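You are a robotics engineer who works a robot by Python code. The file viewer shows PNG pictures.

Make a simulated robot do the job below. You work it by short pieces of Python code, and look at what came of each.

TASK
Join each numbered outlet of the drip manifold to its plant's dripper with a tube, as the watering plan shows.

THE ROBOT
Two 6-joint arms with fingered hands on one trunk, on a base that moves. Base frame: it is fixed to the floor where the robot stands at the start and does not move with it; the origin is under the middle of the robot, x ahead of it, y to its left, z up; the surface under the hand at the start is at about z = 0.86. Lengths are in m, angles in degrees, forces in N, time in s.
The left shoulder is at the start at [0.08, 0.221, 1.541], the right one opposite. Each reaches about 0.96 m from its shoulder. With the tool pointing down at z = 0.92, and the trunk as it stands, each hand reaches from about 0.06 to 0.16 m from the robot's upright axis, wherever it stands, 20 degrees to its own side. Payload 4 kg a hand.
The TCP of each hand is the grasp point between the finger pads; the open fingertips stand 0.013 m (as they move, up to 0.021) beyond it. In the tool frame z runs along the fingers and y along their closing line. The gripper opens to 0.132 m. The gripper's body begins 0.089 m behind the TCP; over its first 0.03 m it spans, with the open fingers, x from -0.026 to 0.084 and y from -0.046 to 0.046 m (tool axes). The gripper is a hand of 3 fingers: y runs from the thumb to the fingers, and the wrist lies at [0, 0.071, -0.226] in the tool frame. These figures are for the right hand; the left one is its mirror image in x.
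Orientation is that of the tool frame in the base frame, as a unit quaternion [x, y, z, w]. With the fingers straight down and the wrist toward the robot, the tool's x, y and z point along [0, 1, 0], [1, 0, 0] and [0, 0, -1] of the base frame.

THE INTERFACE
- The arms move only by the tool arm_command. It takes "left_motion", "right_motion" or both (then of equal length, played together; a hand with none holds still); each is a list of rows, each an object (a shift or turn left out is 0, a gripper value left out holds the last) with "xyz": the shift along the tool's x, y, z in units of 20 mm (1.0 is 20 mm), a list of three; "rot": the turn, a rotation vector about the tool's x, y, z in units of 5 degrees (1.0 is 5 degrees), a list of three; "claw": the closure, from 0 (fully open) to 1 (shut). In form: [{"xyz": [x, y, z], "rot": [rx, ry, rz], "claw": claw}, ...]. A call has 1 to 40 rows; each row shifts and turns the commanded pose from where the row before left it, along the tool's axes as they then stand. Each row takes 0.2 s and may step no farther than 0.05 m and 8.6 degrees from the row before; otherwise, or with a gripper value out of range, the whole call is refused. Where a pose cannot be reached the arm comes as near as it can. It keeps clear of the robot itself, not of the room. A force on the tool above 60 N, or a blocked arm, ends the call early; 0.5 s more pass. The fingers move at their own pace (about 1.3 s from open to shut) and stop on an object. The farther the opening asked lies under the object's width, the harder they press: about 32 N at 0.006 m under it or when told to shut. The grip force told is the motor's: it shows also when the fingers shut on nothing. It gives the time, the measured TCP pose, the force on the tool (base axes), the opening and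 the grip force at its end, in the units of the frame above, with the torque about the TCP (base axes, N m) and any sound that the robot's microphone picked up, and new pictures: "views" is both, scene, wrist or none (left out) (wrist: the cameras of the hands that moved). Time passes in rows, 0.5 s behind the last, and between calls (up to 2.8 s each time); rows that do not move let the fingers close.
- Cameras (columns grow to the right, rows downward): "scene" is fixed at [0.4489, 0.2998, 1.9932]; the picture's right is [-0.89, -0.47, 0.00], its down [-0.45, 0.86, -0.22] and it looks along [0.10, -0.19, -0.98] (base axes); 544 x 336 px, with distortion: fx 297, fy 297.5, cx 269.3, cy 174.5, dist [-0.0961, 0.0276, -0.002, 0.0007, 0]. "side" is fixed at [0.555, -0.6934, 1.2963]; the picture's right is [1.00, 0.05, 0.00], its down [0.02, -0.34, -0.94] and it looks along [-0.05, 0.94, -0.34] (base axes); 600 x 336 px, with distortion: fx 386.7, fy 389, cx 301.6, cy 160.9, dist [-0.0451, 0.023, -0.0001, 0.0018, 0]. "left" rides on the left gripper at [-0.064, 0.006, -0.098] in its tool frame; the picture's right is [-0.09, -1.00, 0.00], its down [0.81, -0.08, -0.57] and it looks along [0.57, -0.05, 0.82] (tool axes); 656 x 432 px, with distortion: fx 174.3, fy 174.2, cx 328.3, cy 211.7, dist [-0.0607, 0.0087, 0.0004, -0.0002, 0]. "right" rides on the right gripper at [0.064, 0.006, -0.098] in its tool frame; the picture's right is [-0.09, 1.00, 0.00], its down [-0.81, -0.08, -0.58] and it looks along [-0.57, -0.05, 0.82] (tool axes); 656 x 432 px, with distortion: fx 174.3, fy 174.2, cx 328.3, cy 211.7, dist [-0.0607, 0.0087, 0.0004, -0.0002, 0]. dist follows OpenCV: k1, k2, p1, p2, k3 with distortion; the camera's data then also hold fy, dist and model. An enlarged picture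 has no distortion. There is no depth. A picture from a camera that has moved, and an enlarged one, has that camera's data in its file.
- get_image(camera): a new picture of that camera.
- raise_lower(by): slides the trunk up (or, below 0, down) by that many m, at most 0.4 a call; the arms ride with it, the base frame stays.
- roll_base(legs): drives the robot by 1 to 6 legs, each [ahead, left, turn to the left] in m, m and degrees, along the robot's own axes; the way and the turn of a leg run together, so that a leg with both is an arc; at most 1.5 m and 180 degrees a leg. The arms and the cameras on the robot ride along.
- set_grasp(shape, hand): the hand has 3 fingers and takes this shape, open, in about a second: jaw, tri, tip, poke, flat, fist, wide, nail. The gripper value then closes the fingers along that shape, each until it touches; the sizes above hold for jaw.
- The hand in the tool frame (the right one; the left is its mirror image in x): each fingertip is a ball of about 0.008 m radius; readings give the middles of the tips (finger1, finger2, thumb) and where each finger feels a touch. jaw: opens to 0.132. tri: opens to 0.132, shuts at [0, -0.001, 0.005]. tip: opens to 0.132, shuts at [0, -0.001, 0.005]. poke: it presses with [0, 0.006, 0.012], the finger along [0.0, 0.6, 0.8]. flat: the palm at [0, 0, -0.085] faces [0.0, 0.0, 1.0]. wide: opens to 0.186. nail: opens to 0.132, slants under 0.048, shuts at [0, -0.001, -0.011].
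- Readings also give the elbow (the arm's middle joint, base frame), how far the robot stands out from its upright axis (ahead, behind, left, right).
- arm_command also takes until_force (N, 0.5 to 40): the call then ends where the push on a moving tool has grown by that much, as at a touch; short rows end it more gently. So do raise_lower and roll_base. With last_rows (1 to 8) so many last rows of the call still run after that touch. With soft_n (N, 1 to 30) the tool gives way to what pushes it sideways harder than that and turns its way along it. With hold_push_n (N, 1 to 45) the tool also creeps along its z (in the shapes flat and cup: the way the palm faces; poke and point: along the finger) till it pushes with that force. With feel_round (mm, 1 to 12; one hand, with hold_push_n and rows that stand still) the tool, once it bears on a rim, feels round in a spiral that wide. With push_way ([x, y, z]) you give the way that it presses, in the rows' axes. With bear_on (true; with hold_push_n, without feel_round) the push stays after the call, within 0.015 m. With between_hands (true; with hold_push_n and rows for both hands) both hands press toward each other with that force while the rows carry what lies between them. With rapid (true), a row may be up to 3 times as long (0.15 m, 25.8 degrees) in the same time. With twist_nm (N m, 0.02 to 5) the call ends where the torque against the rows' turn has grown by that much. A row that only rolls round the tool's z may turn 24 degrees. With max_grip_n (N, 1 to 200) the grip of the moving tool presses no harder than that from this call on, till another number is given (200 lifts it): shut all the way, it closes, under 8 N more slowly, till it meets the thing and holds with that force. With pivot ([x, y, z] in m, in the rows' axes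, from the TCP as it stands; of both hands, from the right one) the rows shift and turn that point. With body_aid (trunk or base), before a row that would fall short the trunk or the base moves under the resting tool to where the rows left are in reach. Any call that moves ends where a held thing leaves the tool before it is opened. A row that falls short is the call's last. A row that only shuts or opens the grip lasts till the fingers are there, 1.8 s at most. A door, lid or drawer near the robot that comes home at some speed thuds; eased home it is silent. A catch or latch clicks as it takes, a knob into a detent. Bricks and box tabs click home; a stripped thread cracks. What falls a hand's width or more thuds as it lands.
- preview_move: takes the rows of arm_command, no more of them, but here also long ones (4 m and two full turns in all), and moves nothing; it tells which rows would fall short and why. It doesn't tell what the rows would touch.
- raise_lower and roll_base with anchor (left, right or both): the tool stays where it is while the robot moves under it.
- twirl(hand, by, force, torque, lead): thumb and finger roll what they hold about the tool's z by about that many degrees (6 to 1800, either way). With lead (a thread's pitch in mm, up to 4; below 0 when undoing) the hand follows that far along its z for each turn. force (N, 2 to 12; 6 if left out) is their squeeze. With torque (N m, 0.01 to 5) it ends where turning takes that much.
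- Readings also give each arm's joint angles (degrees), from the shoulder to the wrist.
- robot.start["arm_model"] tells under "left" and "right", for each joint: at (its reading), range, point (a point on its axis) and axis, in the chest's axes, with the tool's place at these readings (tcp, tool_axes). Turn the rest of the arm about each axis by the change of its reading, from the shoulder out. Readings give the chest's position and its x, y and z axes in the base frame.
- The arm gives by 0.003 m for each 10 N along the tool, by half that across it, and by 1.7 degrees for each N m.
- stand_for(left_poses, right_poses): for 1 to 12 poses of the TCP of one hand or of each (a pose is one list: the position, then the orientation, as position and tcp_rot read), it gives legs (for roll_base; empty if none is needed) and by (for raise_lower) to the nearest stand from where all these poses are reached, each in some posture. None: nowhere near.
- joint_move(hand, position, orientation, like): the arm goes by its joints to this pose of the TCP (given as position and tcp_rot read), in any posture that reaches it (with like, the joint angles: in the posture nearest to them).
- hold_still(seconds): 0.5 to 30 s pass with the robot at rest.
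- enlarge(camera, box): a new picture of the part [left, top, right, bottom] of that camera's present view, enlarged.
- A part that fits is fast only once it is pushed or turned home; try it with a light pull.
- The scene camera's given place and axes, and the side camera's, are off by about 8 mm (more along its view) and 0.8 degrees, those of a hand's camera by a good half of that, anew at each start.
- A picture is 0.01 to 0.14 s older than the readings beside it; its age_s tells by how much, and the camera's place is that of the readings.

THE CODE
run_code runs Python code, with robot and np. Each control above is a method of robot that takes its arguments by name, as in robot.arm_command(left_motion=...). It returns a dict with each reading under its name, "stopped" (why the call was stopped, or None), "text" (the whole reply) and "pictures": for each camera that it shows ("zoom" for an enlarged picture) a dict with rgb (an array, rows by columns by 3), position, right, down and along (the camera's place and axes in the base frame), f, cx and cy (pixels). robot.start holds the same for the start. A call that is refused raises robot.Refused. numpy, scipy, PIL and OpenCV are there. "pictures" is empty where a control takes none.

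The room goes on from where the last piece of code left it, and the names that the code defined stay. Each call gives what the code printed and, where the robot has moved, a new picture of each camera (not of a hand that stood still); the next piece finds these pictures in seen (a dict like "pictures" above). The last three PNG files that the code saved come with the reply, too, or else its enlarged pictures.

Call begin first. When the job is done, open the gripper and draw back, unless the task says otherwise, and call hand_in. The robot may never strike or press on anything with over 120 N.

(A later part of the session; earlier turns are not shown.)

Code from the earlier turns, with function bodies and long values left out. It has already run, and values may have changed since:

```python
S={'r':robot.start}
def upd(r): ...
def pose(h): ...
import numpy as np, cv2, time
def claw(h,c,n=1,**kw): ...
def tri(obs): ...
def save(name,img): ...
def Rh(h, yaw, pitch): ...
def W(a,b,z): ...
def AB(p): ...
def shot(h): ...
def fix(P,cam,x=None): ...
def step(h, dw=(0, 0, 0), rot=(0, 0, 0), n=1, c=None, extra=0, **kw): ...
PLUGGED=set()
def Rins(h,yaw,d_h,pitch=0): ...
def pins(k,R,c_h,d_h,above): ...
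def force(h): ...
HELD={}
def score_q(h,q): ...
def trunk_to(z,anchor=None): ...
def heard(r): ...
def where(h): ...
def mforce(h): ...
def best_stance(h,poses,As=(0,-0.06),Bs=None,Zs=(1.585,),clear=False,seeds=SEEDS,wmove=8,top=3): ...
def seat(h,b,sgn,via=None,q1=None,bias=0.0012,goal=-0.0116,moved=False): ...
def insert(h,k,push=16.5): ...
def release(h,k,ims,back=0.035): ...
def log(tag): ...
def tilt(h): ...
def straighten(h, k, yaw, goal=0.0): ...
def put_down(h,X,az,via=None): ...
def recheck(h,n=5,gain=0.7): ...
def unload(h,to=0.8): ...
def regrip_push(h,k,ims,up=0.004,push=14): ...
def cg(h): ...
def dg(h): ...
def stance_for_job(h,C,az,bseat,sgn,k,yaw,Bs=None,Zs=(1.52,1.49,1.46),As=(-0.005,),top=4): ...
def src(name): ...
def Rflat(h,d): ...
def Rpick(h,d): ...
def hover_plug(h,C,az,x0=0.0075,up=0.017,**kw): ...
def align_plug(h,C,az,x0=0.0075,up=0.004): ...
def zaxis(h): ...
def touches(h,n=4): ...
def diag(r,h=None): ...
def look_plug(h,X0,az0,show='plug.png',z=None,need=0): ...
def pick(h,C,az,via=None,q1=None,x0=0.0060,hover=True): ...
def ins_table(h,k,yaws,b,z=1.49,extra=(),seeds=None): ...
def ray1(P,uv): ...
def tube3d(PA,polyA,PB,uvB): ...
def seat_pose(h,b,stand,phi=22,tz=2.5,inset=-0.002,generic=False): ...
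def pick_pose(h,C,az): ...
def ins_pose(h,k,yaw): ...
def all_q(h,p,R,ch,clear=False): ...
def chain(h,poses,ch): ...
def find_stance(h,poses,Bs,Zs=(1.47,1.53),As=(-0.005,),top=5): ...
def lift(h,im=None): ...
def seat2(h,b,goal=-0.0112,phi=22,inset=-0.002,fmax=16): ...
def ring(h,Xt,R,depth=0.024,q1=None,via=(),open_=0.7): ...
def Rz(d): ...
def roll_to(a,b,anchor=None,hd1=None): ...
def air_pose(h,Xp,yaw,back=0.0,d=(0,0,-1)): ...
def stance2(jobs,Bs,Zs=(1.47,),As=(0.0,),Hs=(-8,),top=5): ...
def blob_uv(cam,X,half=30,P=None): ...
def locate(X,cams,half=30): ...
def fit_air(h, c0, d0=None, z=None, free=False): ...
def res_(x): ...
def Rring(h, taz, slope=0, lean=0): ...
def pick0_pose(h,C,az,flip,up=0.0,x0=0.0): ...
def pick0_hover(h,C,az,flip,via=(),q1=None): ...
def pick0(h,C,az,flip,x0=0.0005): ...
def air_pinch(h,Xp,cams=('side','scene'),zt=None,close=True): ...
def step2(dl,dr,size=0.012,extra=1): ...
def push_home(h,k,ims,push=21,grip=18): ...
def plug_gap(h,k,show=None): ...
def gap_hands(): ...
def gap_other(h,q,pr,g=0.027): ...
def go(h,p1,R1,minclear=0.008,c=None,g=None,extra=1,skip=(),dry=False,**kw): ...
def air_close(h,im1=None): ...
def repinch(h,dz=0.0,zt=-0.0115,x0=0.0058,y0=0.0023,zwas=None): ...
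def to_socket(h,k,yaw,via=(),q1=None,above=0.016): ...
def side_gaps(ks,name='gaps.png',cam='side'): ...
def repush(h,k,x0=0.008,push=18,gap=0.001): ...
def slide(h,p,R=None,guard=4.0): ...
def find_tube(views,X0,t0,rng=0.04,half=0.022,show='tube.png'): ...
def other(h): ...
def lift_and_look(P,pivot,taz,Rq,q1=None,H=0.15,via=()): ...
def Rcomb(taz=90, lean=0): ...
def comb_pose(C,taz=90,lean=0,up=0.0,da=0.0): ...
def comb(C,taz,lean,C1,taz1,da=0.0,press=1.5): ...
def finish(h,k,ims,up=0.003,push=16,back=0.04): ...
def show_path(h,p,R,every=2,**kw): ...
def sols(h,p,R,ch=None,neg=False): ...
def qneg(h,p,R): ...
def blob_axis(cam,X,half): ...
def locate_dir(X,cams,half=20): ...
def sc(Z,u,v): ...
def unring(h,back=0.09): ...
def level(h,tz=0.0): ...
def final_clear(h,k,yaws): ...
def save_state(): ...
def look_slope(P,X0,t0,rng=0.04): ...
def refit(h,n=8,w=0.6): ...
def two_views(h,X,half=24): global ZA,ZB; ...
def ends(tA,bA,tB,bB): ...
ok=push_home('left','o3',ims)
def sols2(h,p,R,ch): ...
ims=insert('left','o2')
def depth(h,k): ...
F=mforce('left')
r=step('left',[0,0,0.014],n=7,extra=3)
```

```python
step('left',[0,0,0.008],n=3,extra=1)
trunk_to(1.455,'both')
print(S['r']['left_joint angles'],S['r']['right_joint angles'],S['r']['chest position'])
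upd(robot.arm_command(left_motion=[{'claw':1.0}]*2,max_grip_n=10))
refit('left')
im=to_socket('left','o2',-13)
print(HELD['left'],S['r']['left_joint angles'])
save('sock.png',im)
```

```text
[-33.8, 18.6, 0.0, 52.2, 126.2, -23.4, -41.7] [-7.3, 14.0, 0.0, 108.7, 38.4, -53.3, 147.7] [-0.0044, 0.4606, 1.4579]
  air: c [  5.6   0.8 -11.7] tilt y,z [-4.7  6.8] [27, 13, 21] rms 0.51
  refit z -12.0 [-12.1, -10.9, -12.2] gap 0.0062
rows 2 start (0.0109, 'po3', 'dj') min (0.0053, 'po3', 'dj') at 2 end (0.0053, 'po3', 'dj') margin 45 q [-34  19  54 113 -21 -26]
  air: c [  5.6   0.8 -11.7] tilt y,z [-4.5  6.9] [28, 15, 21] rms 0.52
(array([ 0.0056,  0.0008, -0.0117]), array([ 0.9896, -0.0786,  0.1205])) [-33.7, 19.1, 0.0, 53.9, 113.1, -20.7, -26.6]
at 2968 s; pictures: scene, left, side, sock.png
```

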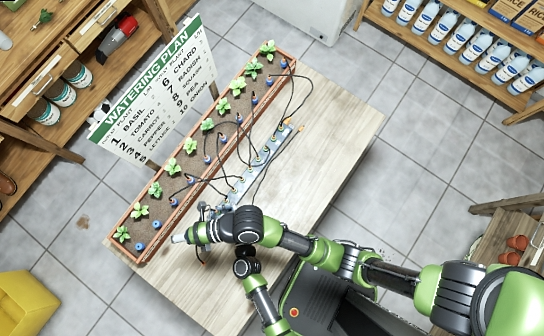

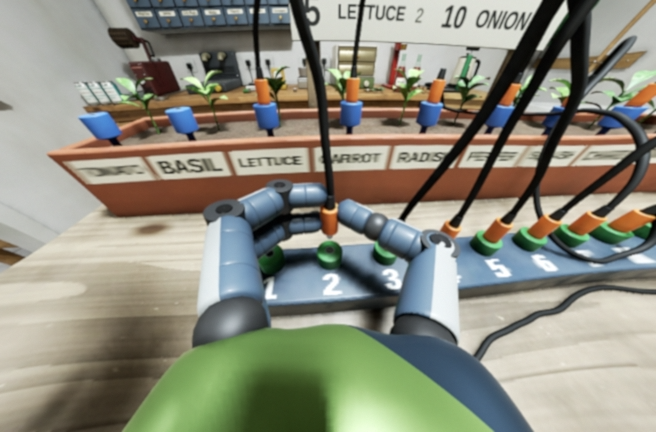

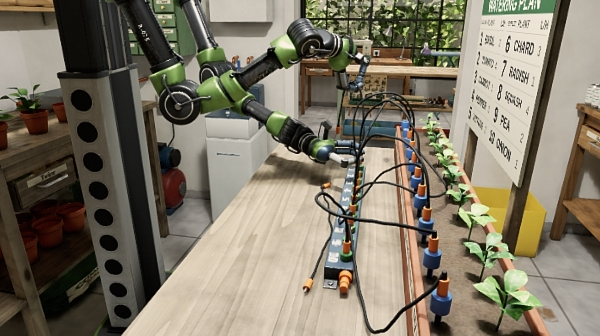

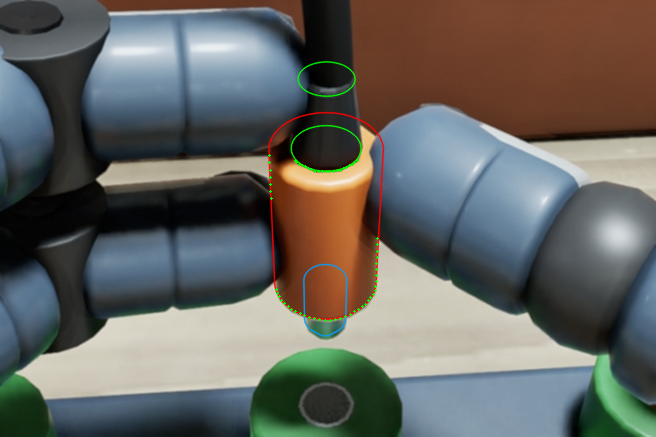

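```python
ims=insert('left','o2')
r=step('left',extra=3); F=mforce('left'); print(depth('left','o2'),AB(F),S['r']['left_joint angles'])
```

```text
hole-tip (a,b,z) mm [ -1.22  -0.1  -15.61] hole-known [-0.49 -0.27] rad 3.98 rms 0.02 ok lean [-0.1  0.1]
  hole-tip (a,b,z) mm [ 0.65  0.03 -9.09] hole-known [0.31 0.95] rad 3.99 rms 0.03 ok lean [0.2 0.1]
  hole-tip (a,b,z) mm [ 9.24  0.98 -5.25] hole-known [8.66 1.9 ] rad 3.79 rms 0.39 BAD lean [0.1 0.2]
  first touch: depth 1.0 mm [-1.2, 0.2, 0.4] [0.01, 0.0, 0.01] []
1.098319346360066 [ 0.4135 -0.2856  0.64  ] [-33.7, 20.6, 0.0, 48.3, 122.3, -22.6, -36.5]
at 2974 s; pictures: scene, left, side, ins.png
```

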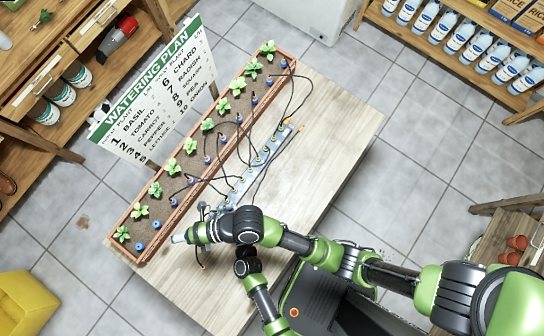

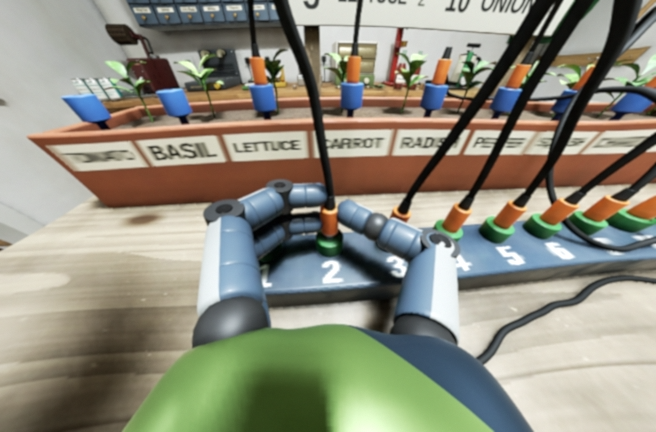

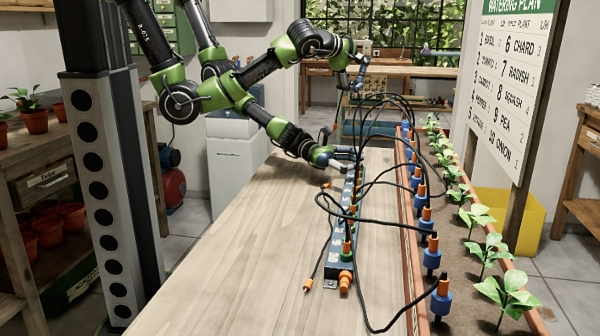

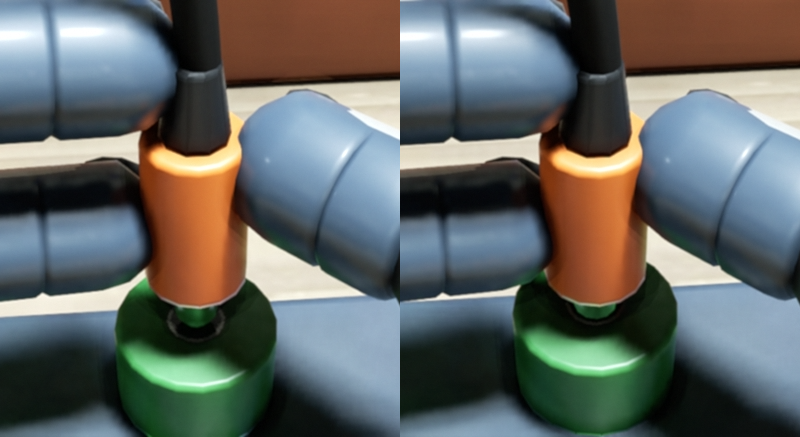

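```python
r=step('left',[0,0,-0.006],n=6,until_force=6); r=step('left',extra=3); F=mforce('left'); print(depth('left','o2'),AB(F),S['r']['left_wrist_torque'])
if np.linalg.norm(F[:2])>1.2:
    step('left',[F[0]*.0003,F[1]*.0003,0],extra=3); print(AB(mforce('left')))
ok=push_home('left','o2',ims); print(ok)
```

```text
3.0628607986636913 [0.3832 0.8714 2.36  ] [0.0, -0.01, -0.02]
  pushed: depth 10.5 mm [-3.4, 3.6, 7.0] [0.09, 0.09, -0.03] ['heard: snap'] stopped in row 19 (left hand): the force on the tool changed by as muc
True
at 2981 s; pictures: scene, left, side, ins.png
```

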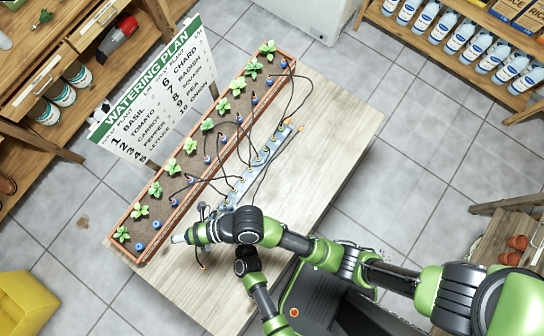

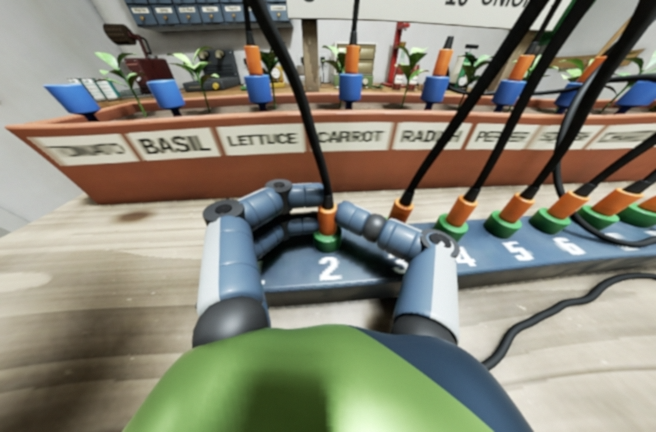

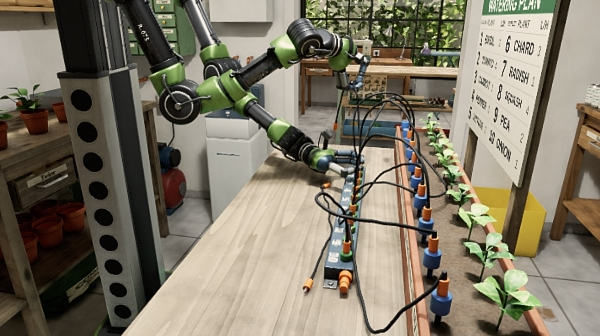

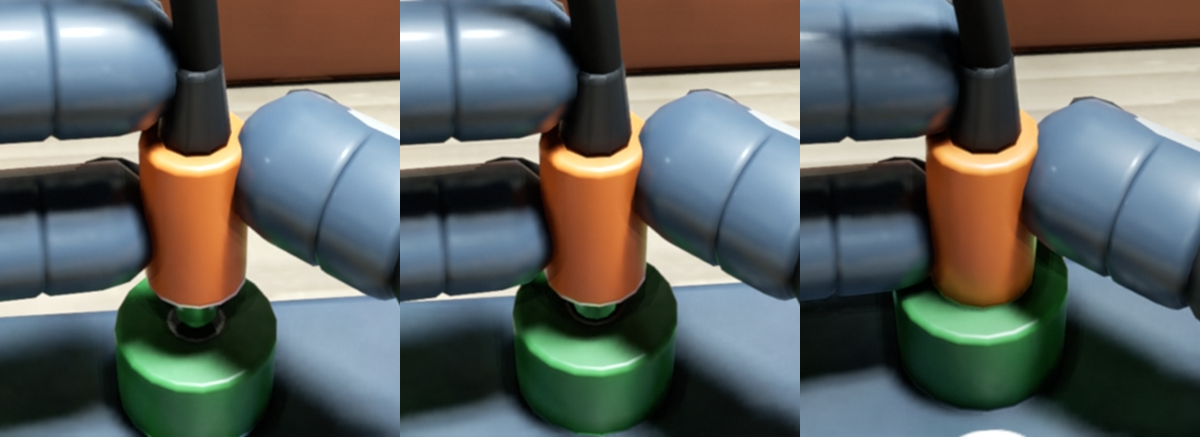

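```python
finish('left','o2',ims)
print(sorted(PLUGGED))
```

```text
pull [-1.02  0.39 -2.19] []
  plug in tool [  8.4   0.8 -12.4]
  regrip [[-10.6, 5.2, -13.1], [11.2, 7.8, -12.2], [0.4, -4.0, -13.1]]
  second push [] stopped in row 12 (left hand): the force on the tool changed
  left at [ 1.37 -0.5   1.49]
  back None [0.1, 0.1, -0.3] []
['d10', 'd3', 'd4', 'd5', 'd6', 'd7', 'd8', 'd9', 'o10', 'o2', 'o3', 'o4', 'o5', 'o6', 'o7', 'o8', 'o9']
at 2998 s; pictures: scene, left, side, ins.png
```

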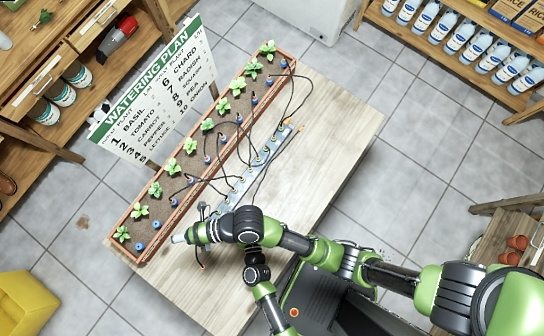

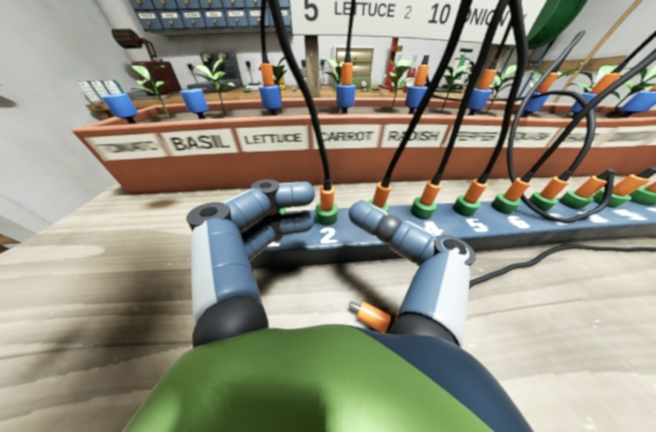

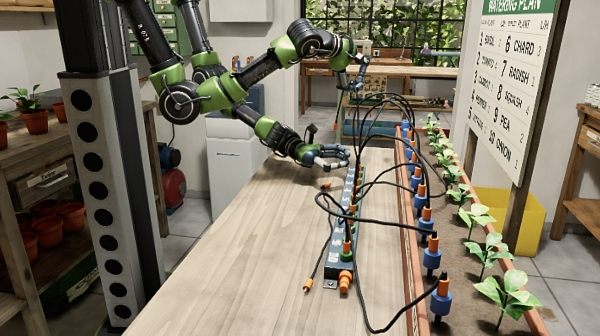

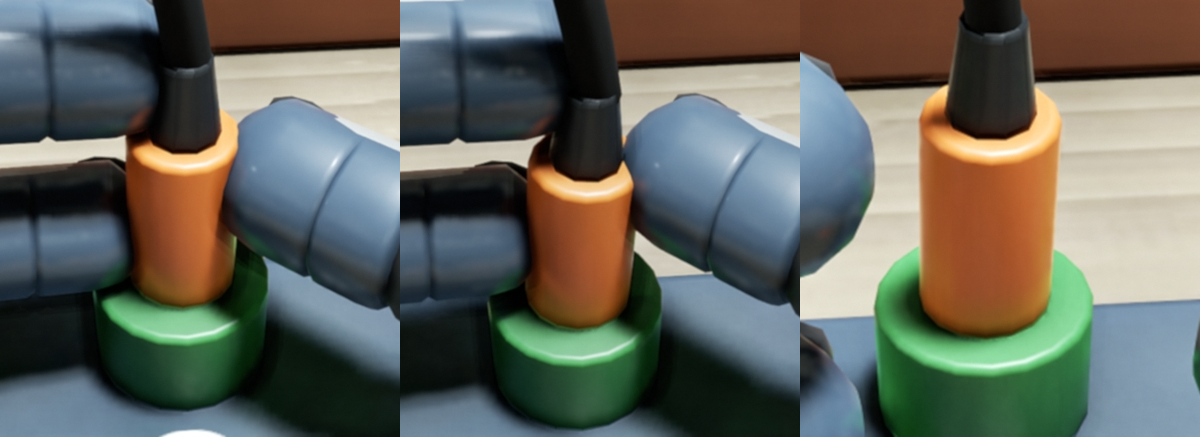

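```python
print(AB(pose('left')[0]),AB(pose('right')[0]))
go('left',W(.45,.42,.965),Rh('left',-16,4),step=.012)
go('left',W(.43,.62,1.01),Rh('left',-16,4),via=[W(.42,.48,.98)],step=.015,extra=3)
```

```text
[0.5837 0.3909 0.9314] [0.5953 0.5027 1.1186]
rows 12 start (0.0213, 'o1', 'dj') min (0.0276, 'manifold', 'tip') at 1 end (0.0705, 'table', 'wrist') margin 46 q [-40  -9  89 115 -17 -24]
rows 15 start (0.0706, 'table', 'wrist') min (0.0741, 'table', 'wrist') at 1 end (0.1145, 'table', 'wrist') margin 41 q [  1 -21 106  90 -57  -1]
at 3006 s; pictures: scene, left, side
```

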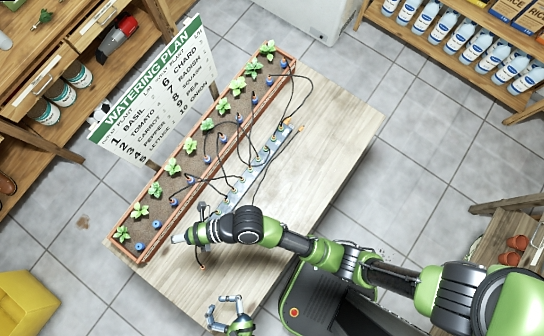

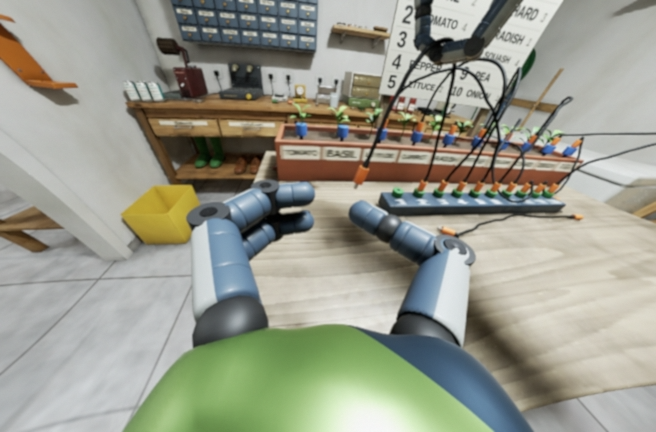

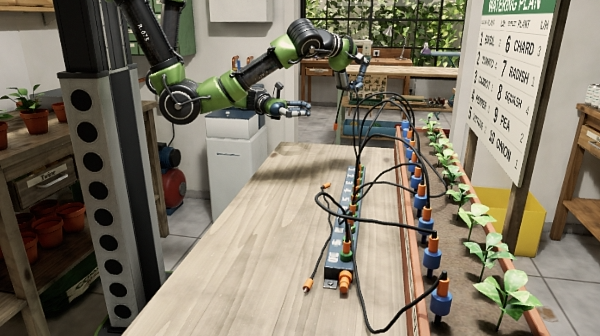

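```python
roll_to(-.06,.54,anchor='right',hd1=0)
print(S['r']['right_joint angles'],S['r']['left_joint angles'],AB(pose('left')[0]))
claw('right',1.0,n=2,max_grip_n=1.5)
slide('right',W(.655,.54,1.11),Rring('right',-38,0,38),guard=2)
print(S['r']['right_joint angles'])
```

```text
base [-0.06   0.542] 0.2 None
[4.4, 10.6, 0.0, 113.1, 49.1, -60.9, 140.1] [0.6, -20.5, 0.0, 105.6, 89.6, -56.4, -1.2] [0.4401 0.7091 1.0085]
  slide None [-0.5 -1.  -1.9] [0.655 0.54  1.11 ] []
[2.1, 20.6, 0.0, 97.0, 54.7, -59.5, 132.2]
at 3013 s; pictures: scene, right, left, side
```

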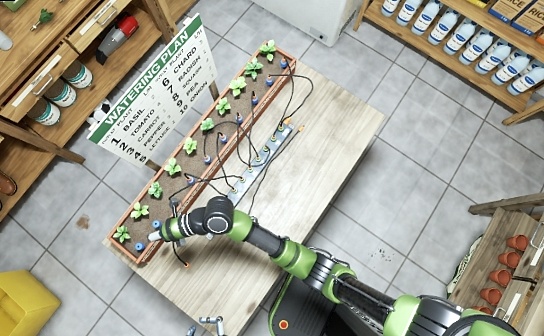

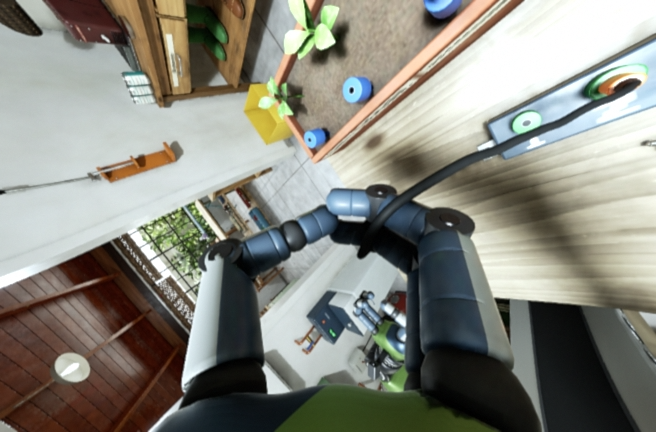

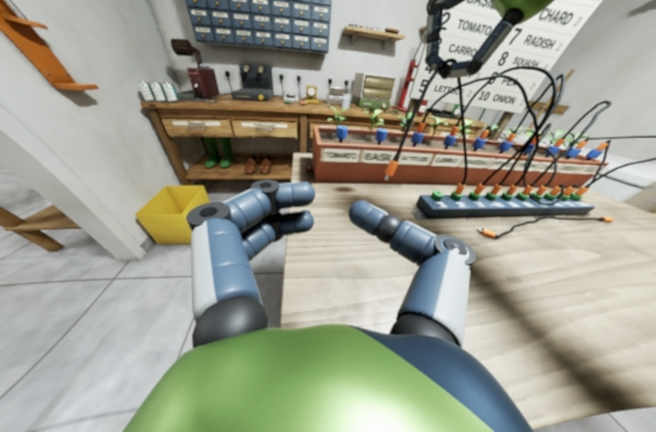

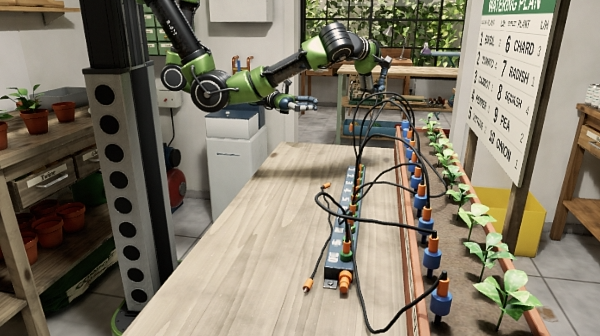

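```python
r=step('right',extra=5); print(AB(mforce('right')))
r=step('right',W(0,0,-.012),n=4,extra=5); print(AB(mforce('right')))
Pc=fix(shot('scene'),'scene'); Pl=fix(shot('left'),'left')
X=locate(np.array(tri([(Pc,(186,266)),(Pl,(391,173))])),['scene','left'],half=16)
```

```text
[-0.3505 -0.8163 -1.89  ]
[-0.161   0.0684 -0.29  ]
  located [0.5835 0.5968 0.9645] miss mm [6.1 6.1]
at 3019 s; pictures: scene, right, side, loc.png
```

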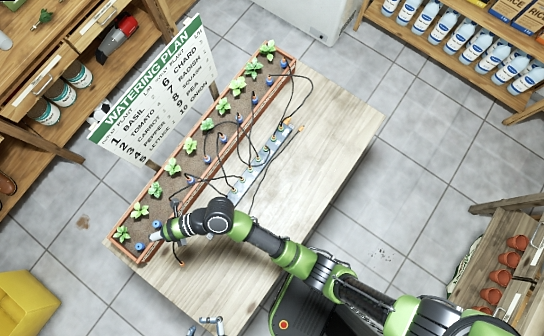

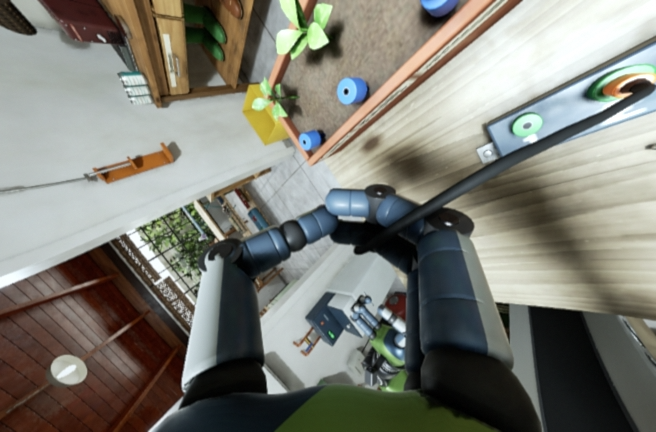

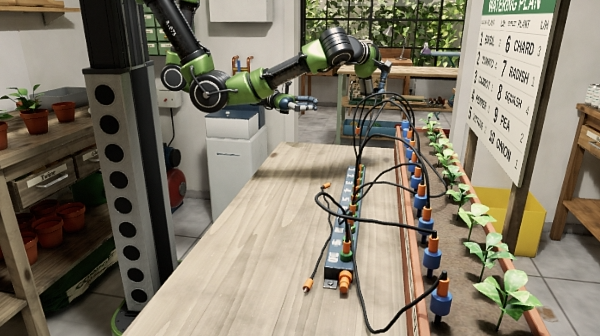

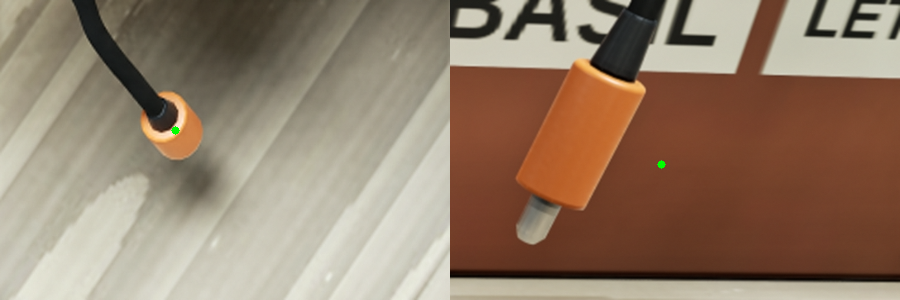

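```python
X=W(.585,.61,.965)
claw('left',.76,n=2)
go('left',W(.49,.635,.975),Rh('left',-16,2),step=.012,extra=3)
two_views('left',X)
```

```text
rows 9 start (0.1145, 'table', 'wrist') min (0.0554, 'table', 'wrist') at 9 end (0.0554, 'table', 'wrist') margin 43 q [-15 -12  91  99 -42 -13]
at 3026 s; pictures: scene, left, side, loc.png
```

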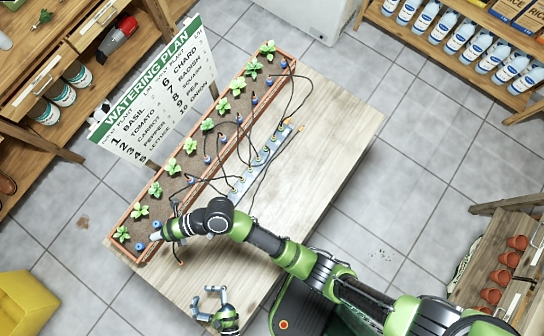

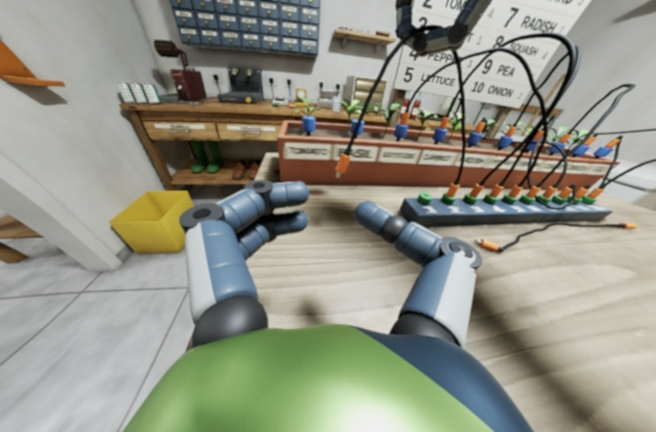

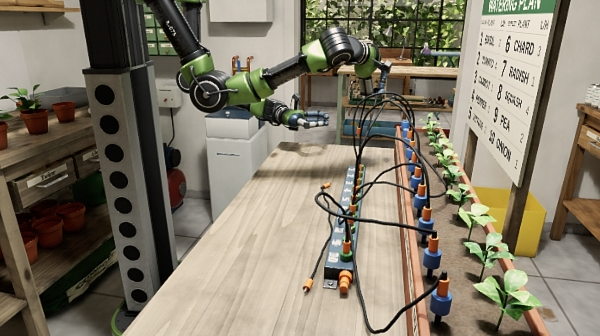

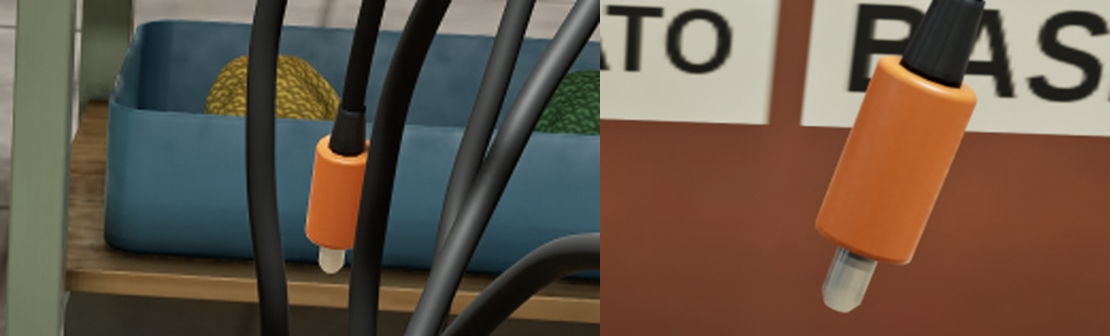

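```python
X,dd=ends((344,146),(333,238),(926,77),(862,245))
for yaw in (-16,-22):
    pa,Ra=air_pose('left',X,yaw,back=.05,d=dd)
    go('left',pa,Ra,step=.03,astep=10,dry=True)
pa2,Ra2=air_pose('left',X,-16,back=0,d=dd); go('left',pa2,Ra2,step=.05,astep=15,dry=True);
```

```text
plug [0.594  0.6034 0.9623] [-0.05  0.23 -0.97] len 22.4 tilt 14
[0.49  0.635 0.974] z [ 0.96 -0.28 -0.04] [-15 -12  91 100 -42 -13] (0.0544, 'table', 'wrist')
[0.516 0.623 0.973] z [ 0.96 -0.28 -0.06] [-17  -8  90  91 -40  -8] (0.0633, 'table', 'wrist')
[0.543 0.611 0.971] z [ 0.96 -0.27 -0.08] [-18  -4  87  82 -37  -3] (0.0727, 'table', 'wrist')
[0.556 0.605 0.971] z [ 0.96 -0.27 -0.09] [-19  -2  86  78 -36  -1] (0.0769, 'table', 'wrist')
rows 3 start (0.0544, 'table', 'wrist') min (0.0633, 'table', 'wrist') at 1 end (0.0769, 'table', 'wrist') margin 57 q [-19  -2  86  78 -36  -1]
every row is in reach
left fingertips at the last pose, as now bent (base frame): [[0.63, 0.544, 0.991], [0.63, 0.55, 0.968], [0.615, 0.502, 0.968]]
[0.49  0.635 0.974] z [ 0.96 -0.28 -0.04] [-15 -12  91 100 -42 -13] (0.0544, 'table', 'wrist')
[0.517 0.624 0.973] z [ 0.95 -0.32 -0.06] [-15  -7  89  91 -44  -8] (0.0623, 'table', 'wrist')
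[0.543 0.614 0.972] z [ 0.93 -0.35 -0.09] [-15  -3  87  82 -46  -3] (0.0749, 'table', 'wrist')
[0.557 0.609 0.972] z [ 0.93 -0.36 -0.11] [-15  -1  85  78 -46  -1] (0.0822, 'table', 'wrist')
rows 3 start (0.0544, 'table', 'wrist') min (0.0623, 'table', 'wrist') at 1 end (0.0822, 'table', 'wrist') margin 58 q [-15  -1  85  78 -46  -1]
every row is in reach
left fingertips at the last pose, as now bent (base frame): [[0.634, 0.548, 0.992], [0.633, 0.555, 0.968], [0.614, 0.508, 0.97]]
[0.49  0.635 0.974] z [ 0.96 -0.28 -0.04] [-15 -12  91 100 -42 -13] (0.0544, 'table', 'wrist')
[0.536 0.62  0.971] z [ 0.96 -0.28 -0.06] [-17  -5  86  92 -40  -9] (0.0606, 'table', 'wrist')
[0.582 0.606 0.968] z [ 0.96 -0.27 -0.08] [-18   2  80  84 -37  -5] (0.0685, 'table', 'wrist')
[0.605 0.598 0.966] z [ 0.96 -0.27 -0.09] [-19   6  76  81 -36  -4] (0.0725, 'table', 'wrist')
rows 3 start (0.0544, 'table', 'wrist') min (0.0606, 'table', 'wrist') at 1 end (0.0725, 'table', 'wrist') margin 61 q [-19   6  76  81 -36  -4]
every row is in reach
left fingertips at the last pose, as now bent (base frame): [[0.678, 0.53, 0.986], [0.678, 0.537, 0.963], [0.663, 0.489, 0.964]]
at 3031 s; pictures: scene, side
```

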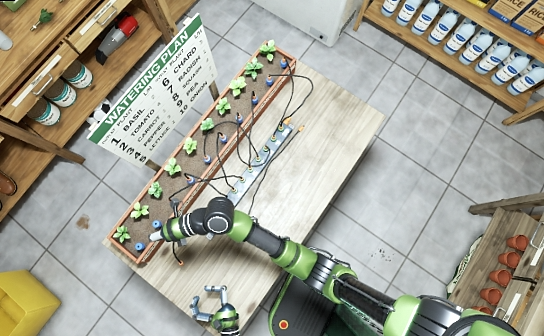

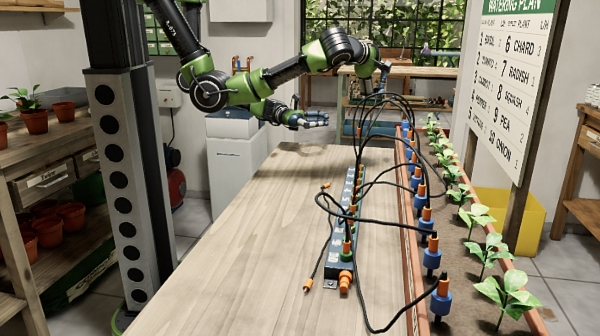

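```python
pa,Ra=air_pose('left',X,-16,back=.05,d=dd)
go('left',pa,Ra,step=.012,extra=3)
air_pinch('left',X,cams=None)
refit('left')
print(HELD['left'])
```

```text
rows 7 start (0.0544, 'table', 'wrist') min (0.0571, 'table', 'wrist') at 1 end (0.0769, 'table', 'wrist') margin 56 q [-19  -2  86  78 -36  -1]
  air: c [ 6.9  1.9 38.6] tilt y,z [ 2.  -1.3] [29, 40, 21] rms 0.27
  air: c [ 6.9  1.9 38.6] tilt y,z [ 2.  -1.4] [29, 40, 21] rms 0.28
  air: c [  4.9   1.6 -11.5] tilt y,z [ 2.  -0.4] [29, 40, 21] rms 0.44
  air: c [  5.2   1.6 -10.7] tilt y,z [ 2. -1.] [29, 40, 21] rms 0.33
  size says dz [-0.   0.8]
  air: c [  5.2   2.3 -11.5] tilt y,z [ 2.  -0.8] [28, 30, 21] rms 0.42
  light [[-11.0, 4.0, -8.9], [10.9, 4.9, -10.8], [1.0, -6.0, -11.2]]
  touches [[-10.7, 5.2, -9.9], [11.1, 5.9, -12.0], [-0.1, -5.9, -12.0]] axis z -11.3 gap 0.0059
  air: c [  5.8  -0.1 -11.3] tilt y,z [-3.9 -3.9] [26, 8, 20] rms 0.40
  air: c [  5.4  -0.  -11.7] tilt y,z [-3.8 -3.5] [26, 10, 20] rms 0.43
  air: c [  5.6   0.  -11.5] tilt y,z [-3.8 -4. ] [26, 10, 20] rms 0.33
  refit z -11.2 [-9.7, -11.6, -11.9] gap 0.0059
(array([ 0.0056,  0.    , -0.0115]), array([ 0.9954, -0.0666, -0.0687]))
at 3055 s; pictures: scene, left, side, air.png
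```

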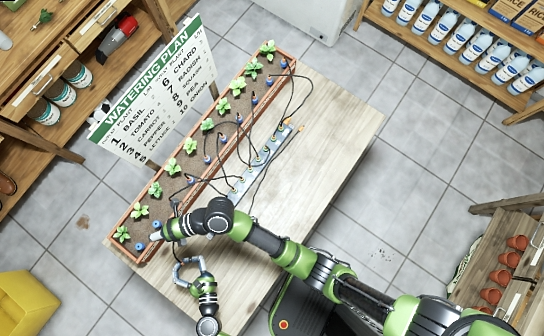

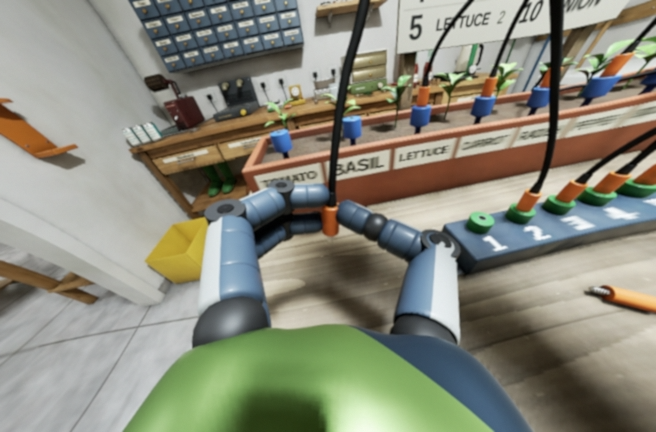

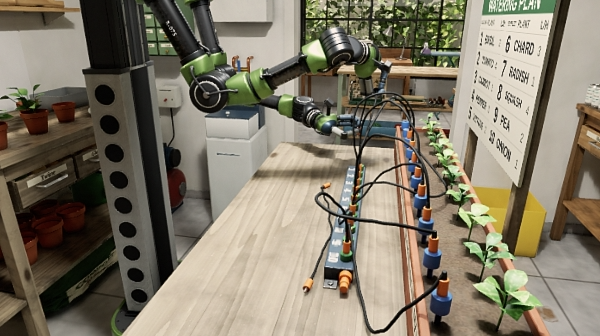

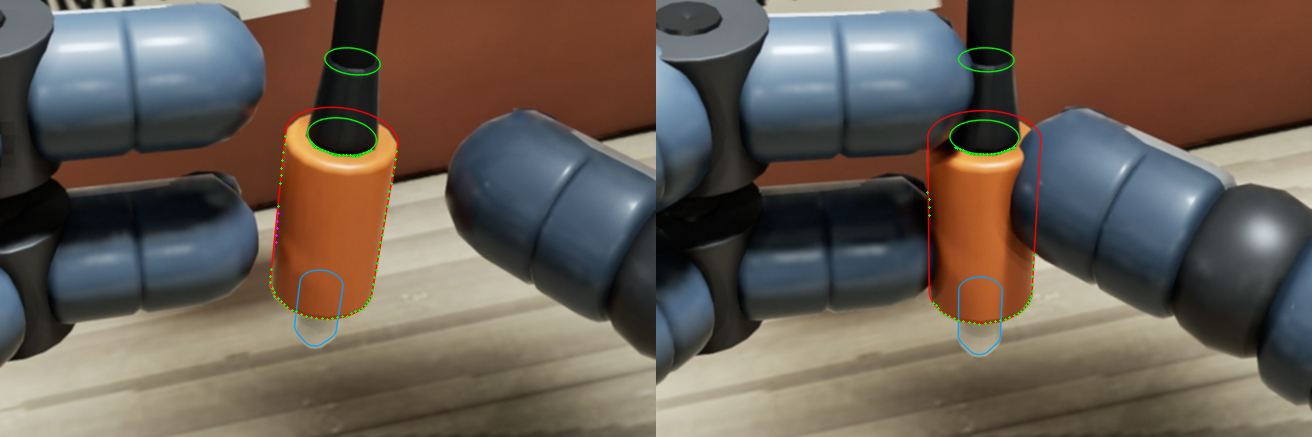

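```python
step('left',W(0,0,.02),n=4)
pr=pose('right')[0]
slide('right',pr+W(-.01,0,0),Rring('right',-38,0,17),guard=2)
print(S['r']['right_joint angles'])
unring('right')
print(touches('left',2))
```

```text
slide None [-0.3 -0.1 -1.7] [0.646 0.54  1.098] []
[-2.7, 28.2, 0.0, 93.6, 34.9, -75.1, 144.6]
  unring None [-0.6, 0.3, -0.2]
  unring None [-0.2, -0.1, 1.3]
[[-11.1   4.1  -9.6]
 [ 11.    6.  -11.5]
 [  0.   -5.8 -11.5]]
at 3071 s; pictures: scene, right, left, side
```

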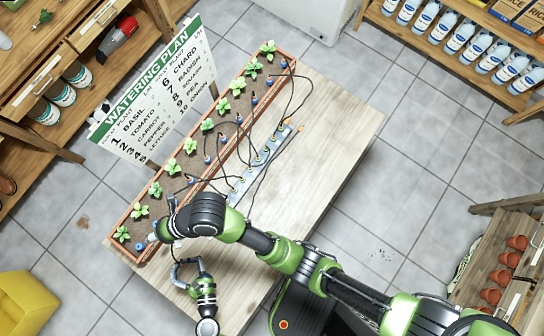

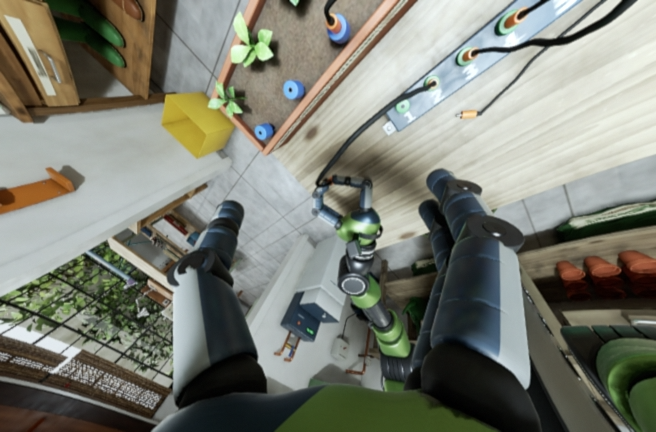

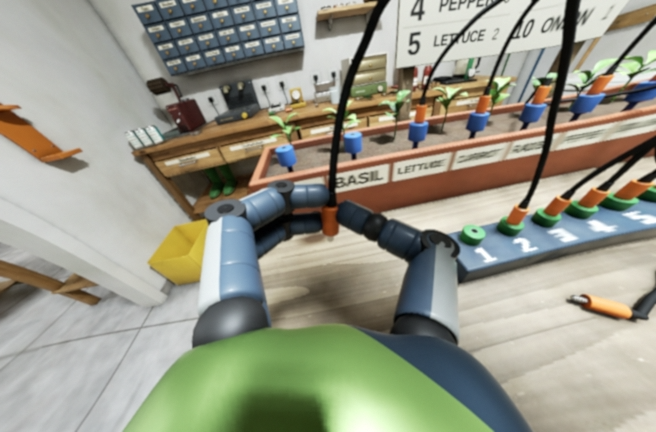

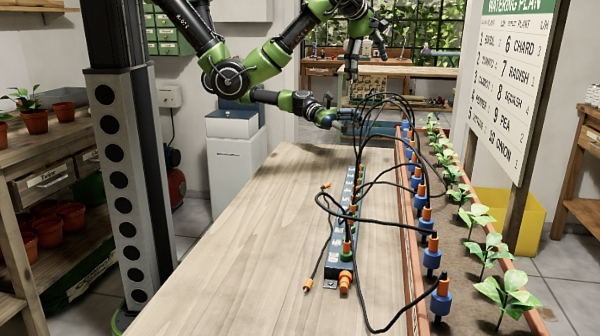

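```python
claw('right',.7,n=4)
print(AB(pose('right')[0]))
pk=W(.56,.27,1.27); Rk=Rh('right',-15,40)
go('right',pk,Rk,q1=qneg('right',pk,Rk),via=[W(.58,.47,1.25)],step=.03,astep=8,dry=True)
c,d=HELD['left']
for yaw in (-14,-20):
    Ri=Rins('left',yaw,d); go('left',pins('d1',Ri,c,d,.016),Ri,via=[W(.64,.62,1.05)],step=.04,astep=10,dry=True)
```

```text
[0.6162 0.5011 1.1752]
[0.616 0.501 1.175] z [ 0.21  0.21 -0.95] [  1  30 106  36 -88 150] (0.1874, 'pd3', 'tip')
[0.604 0.491 1.2  ] z [ 0.27  0.17 -0.95] [  2  30 112  37 -92 148] (0.2082, 'table', 'elbow')
[0.592 0.481 1.224] z [ 0.33  0.13 -0.93] [  2  30 117  37 -95 146] (0.2084, 'table', 'elbow')
[0.581 0.471 1.249] z [ 0.39  0.09 -0.92] [  2  30 122  37 -99 143] (0.2097, 'table', 'elbow')
[0.577 0.443 1.253] z [ 0.45  0.05 -0.89] [   5   29  125   39 -100  137] (0.2049, 'table', 'elbow')
[0.574 0.414 1.256] z [ 0.5   0.   -0.86] [   9   27  127   41 -101  131] (0.2004, 'table', 'elbow')
[0.572 0.385 1.258] z [ 0.56 -0.04 -0.83] [  12   26  129   43 -102  125] (0.1965, 'table', 'elbow')
[0.569 0.356 1.261] z [ 0.61 -0.08 -0.79] [  16   24  131   45 -103  118] (0.1935, 'table', 'elbow')
[0.566 0.328 1.264] z [ 0.66 -0.12 -0.74] [  19   23  133   47 -104  111] (0.1913, 'table', 'elbow')
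[0.563 0.299 1.267] z [ 0.7  -0.16 -0.7 ] [  23   22  134   49 -105  104] (0.19, 'table', 'elbow')
[0.56 0.27 1.27] z [ 0.74 -0.2  -0.64] [  27   21  134   51 -105   96] (0.1896, 'table', 'elbow')
rows 10 start (0.1874, 'pd3', 'tip') min (0.1896, 'table', 'elbow') at 10 end (0.1896, 'table', 'elbow') margin 10 q [  27   21  134   51 -105   96]
every row is in reach
right fingertips at the last pose, as now bent (base frame): [[0.583, 0.163, 1.288], [0.569, 0.167, 1.269], [0.59, 0.22, 1.279]]
[0.606 0.598 0.988] z [ 0.96 -0.27 -0.09] [-19   6  80  76 -37   2] (0.0942, 'table', 'wrist')
[0.623 0.609 1.019] z [ 0.96 -0.29 -0.03] [-16   7  81  80 -41  -1] (0.097, 'planter', 'dj')
[0.647 0.621 1.049] z [ 0.95 -0.3   0.03] [-14  11  78  85 -43  -4] (0.0921, 'd1', 'tip')
[0.675 0.626 1.045] z [ 0.96 -0.29  0.04] [-13  16  70  91 -44 -11] (0.066, 'd1', 'tip')
[0.7   0.63  1.041] z [ 0.96 -0.28  0.06] [-13  20  62  96 -44 -17] (0.0447, 'd1', 'tip')
[0.721 0.633 1.038] z [ 0.96 -0.27  0.07] [-12  25  54 101 -44 -22] (0.0301, 'd1', 'tip')
[0.74  0.637 1.036] z [ 0.96 -0.26  0.07] [-12  29  47 106 -45 -27] (0.0236, 'd1', 'tip')
[0.752 0.639 1.034] z [ 0.97 -0.24  0.07] [-12  32  41 109 -45 -31] (0.0217, 'd1', 'tip')
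rows 7 start (0.0942, 'table', 'wrist') min (0.0217, 'd1', 'tip') at 7 end (0.0217, 'd1', 'tip') margin 39 q [-12  32  41 109 -45 -31]
every row is in reach
left fingertips at the last pose, as now bent (base frame): [[0.823, 0.54, 1.046], [0.825, 0.543, 1.023], [0.817, 0.521, 1.033]]
[0.606 0.598 0.988] z [ 0.96 -0.27 -0.09] [-19   6  80  76 -37   2] (0.0942, 'table', 'wrist')
[0.623 0.609 1.019] z [ 0.95 -0.31 -0.04] [-16   8  81  79 -43   0] (0.0964, 'planter', 'dj')
[0.647 0.621 1.049] z [ 0.94 -0.35  0.01] [-13  12  78  84 -48  -3] (0.0911, 'd1', 'dj')
[0.675 0.625 1.045] z [ 0.93 -0.36  0.03] [-11  17  69  89 -49  -9] (0.0656, 'd1', 'tip')
[0.699 0.629 1.041] z [ 0.93 -0.36  0.05] [-11  22  61  94 -51 -15] (0.0443, 'd1', 'tip')
[0.718 0.632 1.039] z [ 0.93 -0.36  0.06] [-10  26  53  98 -52 -20] (0.0314, 'd1', 'tip')
[0.736 0.635 1.036] z [ 0.93 -0.35  0.07] [-10  31  44 103 -52 -26] (0.0242, 'd1', 'tip')
[0.752 0.637 1.034] z [ 0.94 -0.34  0.07] [-10  35  35 106 -53 -31] (0.0217, 'd1', 'tip')
rows 7 start (0.0942, 'table', 'wrist') min (0.0217, 'd1', 'tip') at 7 end (0.0217, 'd1', 'tip') margin 33 q [-10  35  35 106 -53 -31]
every row is in reach
left fingertips at the last pose, as now bent (base frame): [[0.824, 0.54, 1.046], [0.826, 0.543, 1.023], [0.816, 0.521, 1.033]]
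at 3073 s; pictures: scene, right, side
```

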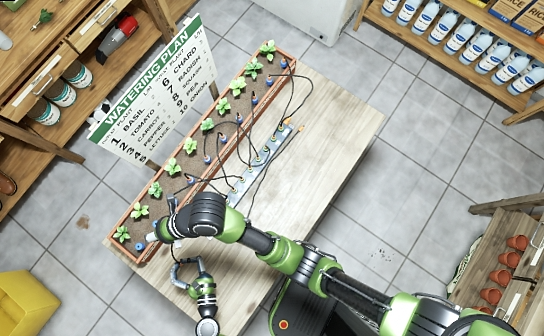

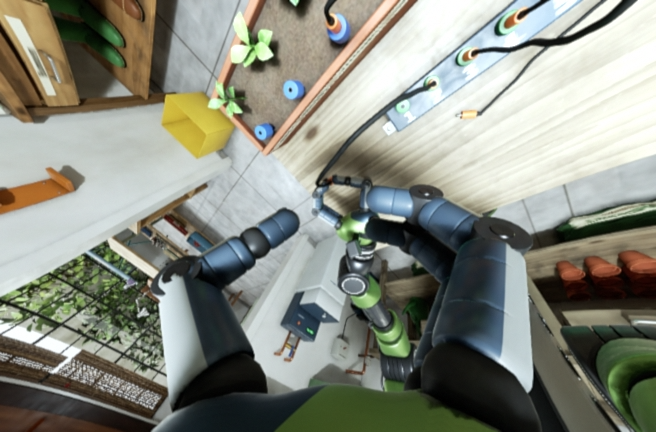

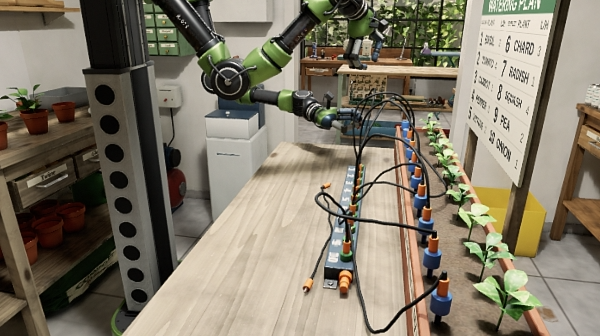

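```python
pk=W(.54,.27,1.28)
go('right',pk,Rk,q1=qneg('right',pk,Rk),via=[W(.58,.47,1.25)])
trunk_to(1.43,'left')
roll_to(-.04,.54,anchor='left',hd1=0)
print(touches('left',2),S['r']['left_joint angles'],AB(pose('right')[0]))
c,d=HELD['left']
Ri=Rins('left',-15,d); go('left',pins('d1',Ri,c,d,.016),Ri,via=[W(.64,.62,1.05)],step=.06,astep=10,dry=True);
```

```text
rows 12 start (0.1874, 'pd3', 'tip') min (0.1899, 'table', 'elbow') at 12 end (0.1899, 'table', 'elbow') margin 7 q [  29   21  138   53 -108   99]
base [-0.039  0.538] -0.0 None
[[-11.1   4.  -10.3]
 [ 10.6   6.1 -11.9]
 [  0.   -6.  -11.6]] [-18.9, 1.7, 0.0, 89.1, 69.3, -38.2, 10.2] [0.5573 0.2663 1.2563]
[0.605 0.598 0.988] z [ 0.96 -0.26 -0.09] [-19   2  89  69 -38  10] (0.0955, 'table', 'wrist')
[0.633 0.616 1.038] z [ 0.96 -0.29 -0.01] [-15   5  89  75 -43   7] (0.0979, 'planter', 'dj')
[0.672 0.625 1.045] z [ 0.96 -0.29  0.03] [-13  11  81  83 -44   0] (0.069, 'd1', 'tip')
[0.703 0.63  1.041] z [ 0.96 -0.29  0.05] [-12  16  72  89 -44  -7] (0.0425, 'd1', 'tip')
[0.73  0.635 1.037] z [ 0.96 -0.27  0.06] [-12  22  63  95 -44 -13] (0.0261, 'd1', 'tip')
[0.752 0.638 1.034] z [ 0.96 -0.26  0.07] [-12  26  56 100 -44 -19] (0.0217, 'd1', 'tip')
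rows 5 start (0.0955, 'table', 'wrist') min (0.0217, 'd1', 'tip') at 5 end (0.0217, 'd1', 'tip') margin 54 q [-12  26  56 100 -44 -19]
every row is in reach
left fingertips at the last pose, as now bent (base frame): [[0.824, 0.54, 1.046], [0.826, 0.543, 1.022], [0.818, 0.521, 1.033]]
at 3080 s; pictures: scene, right, side
```

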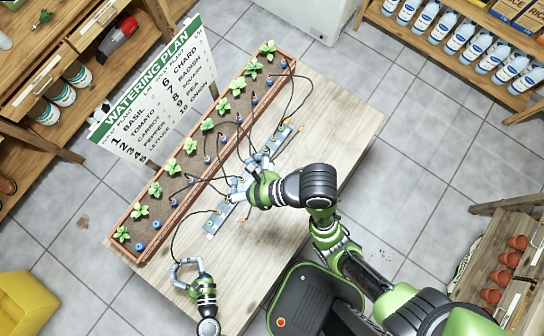

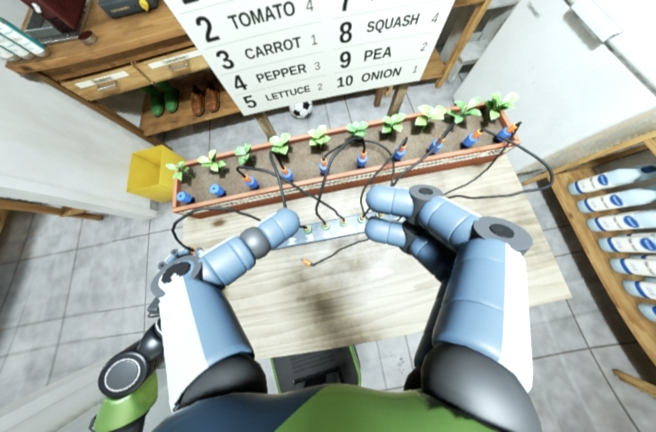

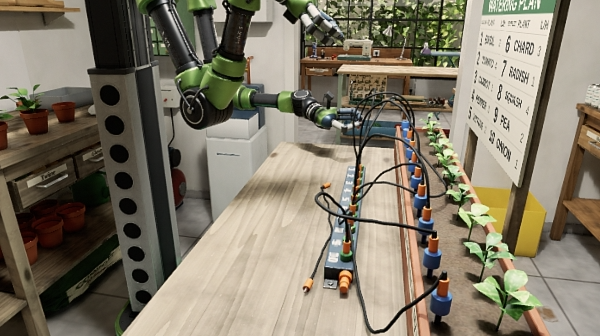

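```python
im=to_socket('left','d1',-15,via=[W(.64,.62,1.05)])
refit('left')
r=step('left',extra=3); print(HELD['left'],AB(mforce('left')),S['r']['left_joint angles'])
save('sock.png',im)
```

```text
rows 16 start (0.0955, 'table', 'wrist') min (0.0217, 'd1', 'tip') at 16 end (0.0217, 'd1', 'tip') margin 54 q [-12  26  56 100 -44 -19]
  air: c [  5.7   0.1 -11.5] tilt y,z [-3.4 -3.8] [27, 14, 21] rms 0.63
  air: c [  5.8   0.1 -11.5] tilt y,z [-3.3 -3.9] [27, 15, 21] rms 0.62
  refit z -11.1 [-10.2, -10.8, -12.0] gap 0.0059
(array([ 0.0058,  0.0001, -0.0115]), array([ 0.996 , -0.0583, -0.0674])) [-0.0449 -0.3294 -0.31  ] [-11.7, 25.5, 0.0, 56.6, 99.0, -43.9, -17.9]
at 3088 s; pictures: scene, left, side, sock.png
```

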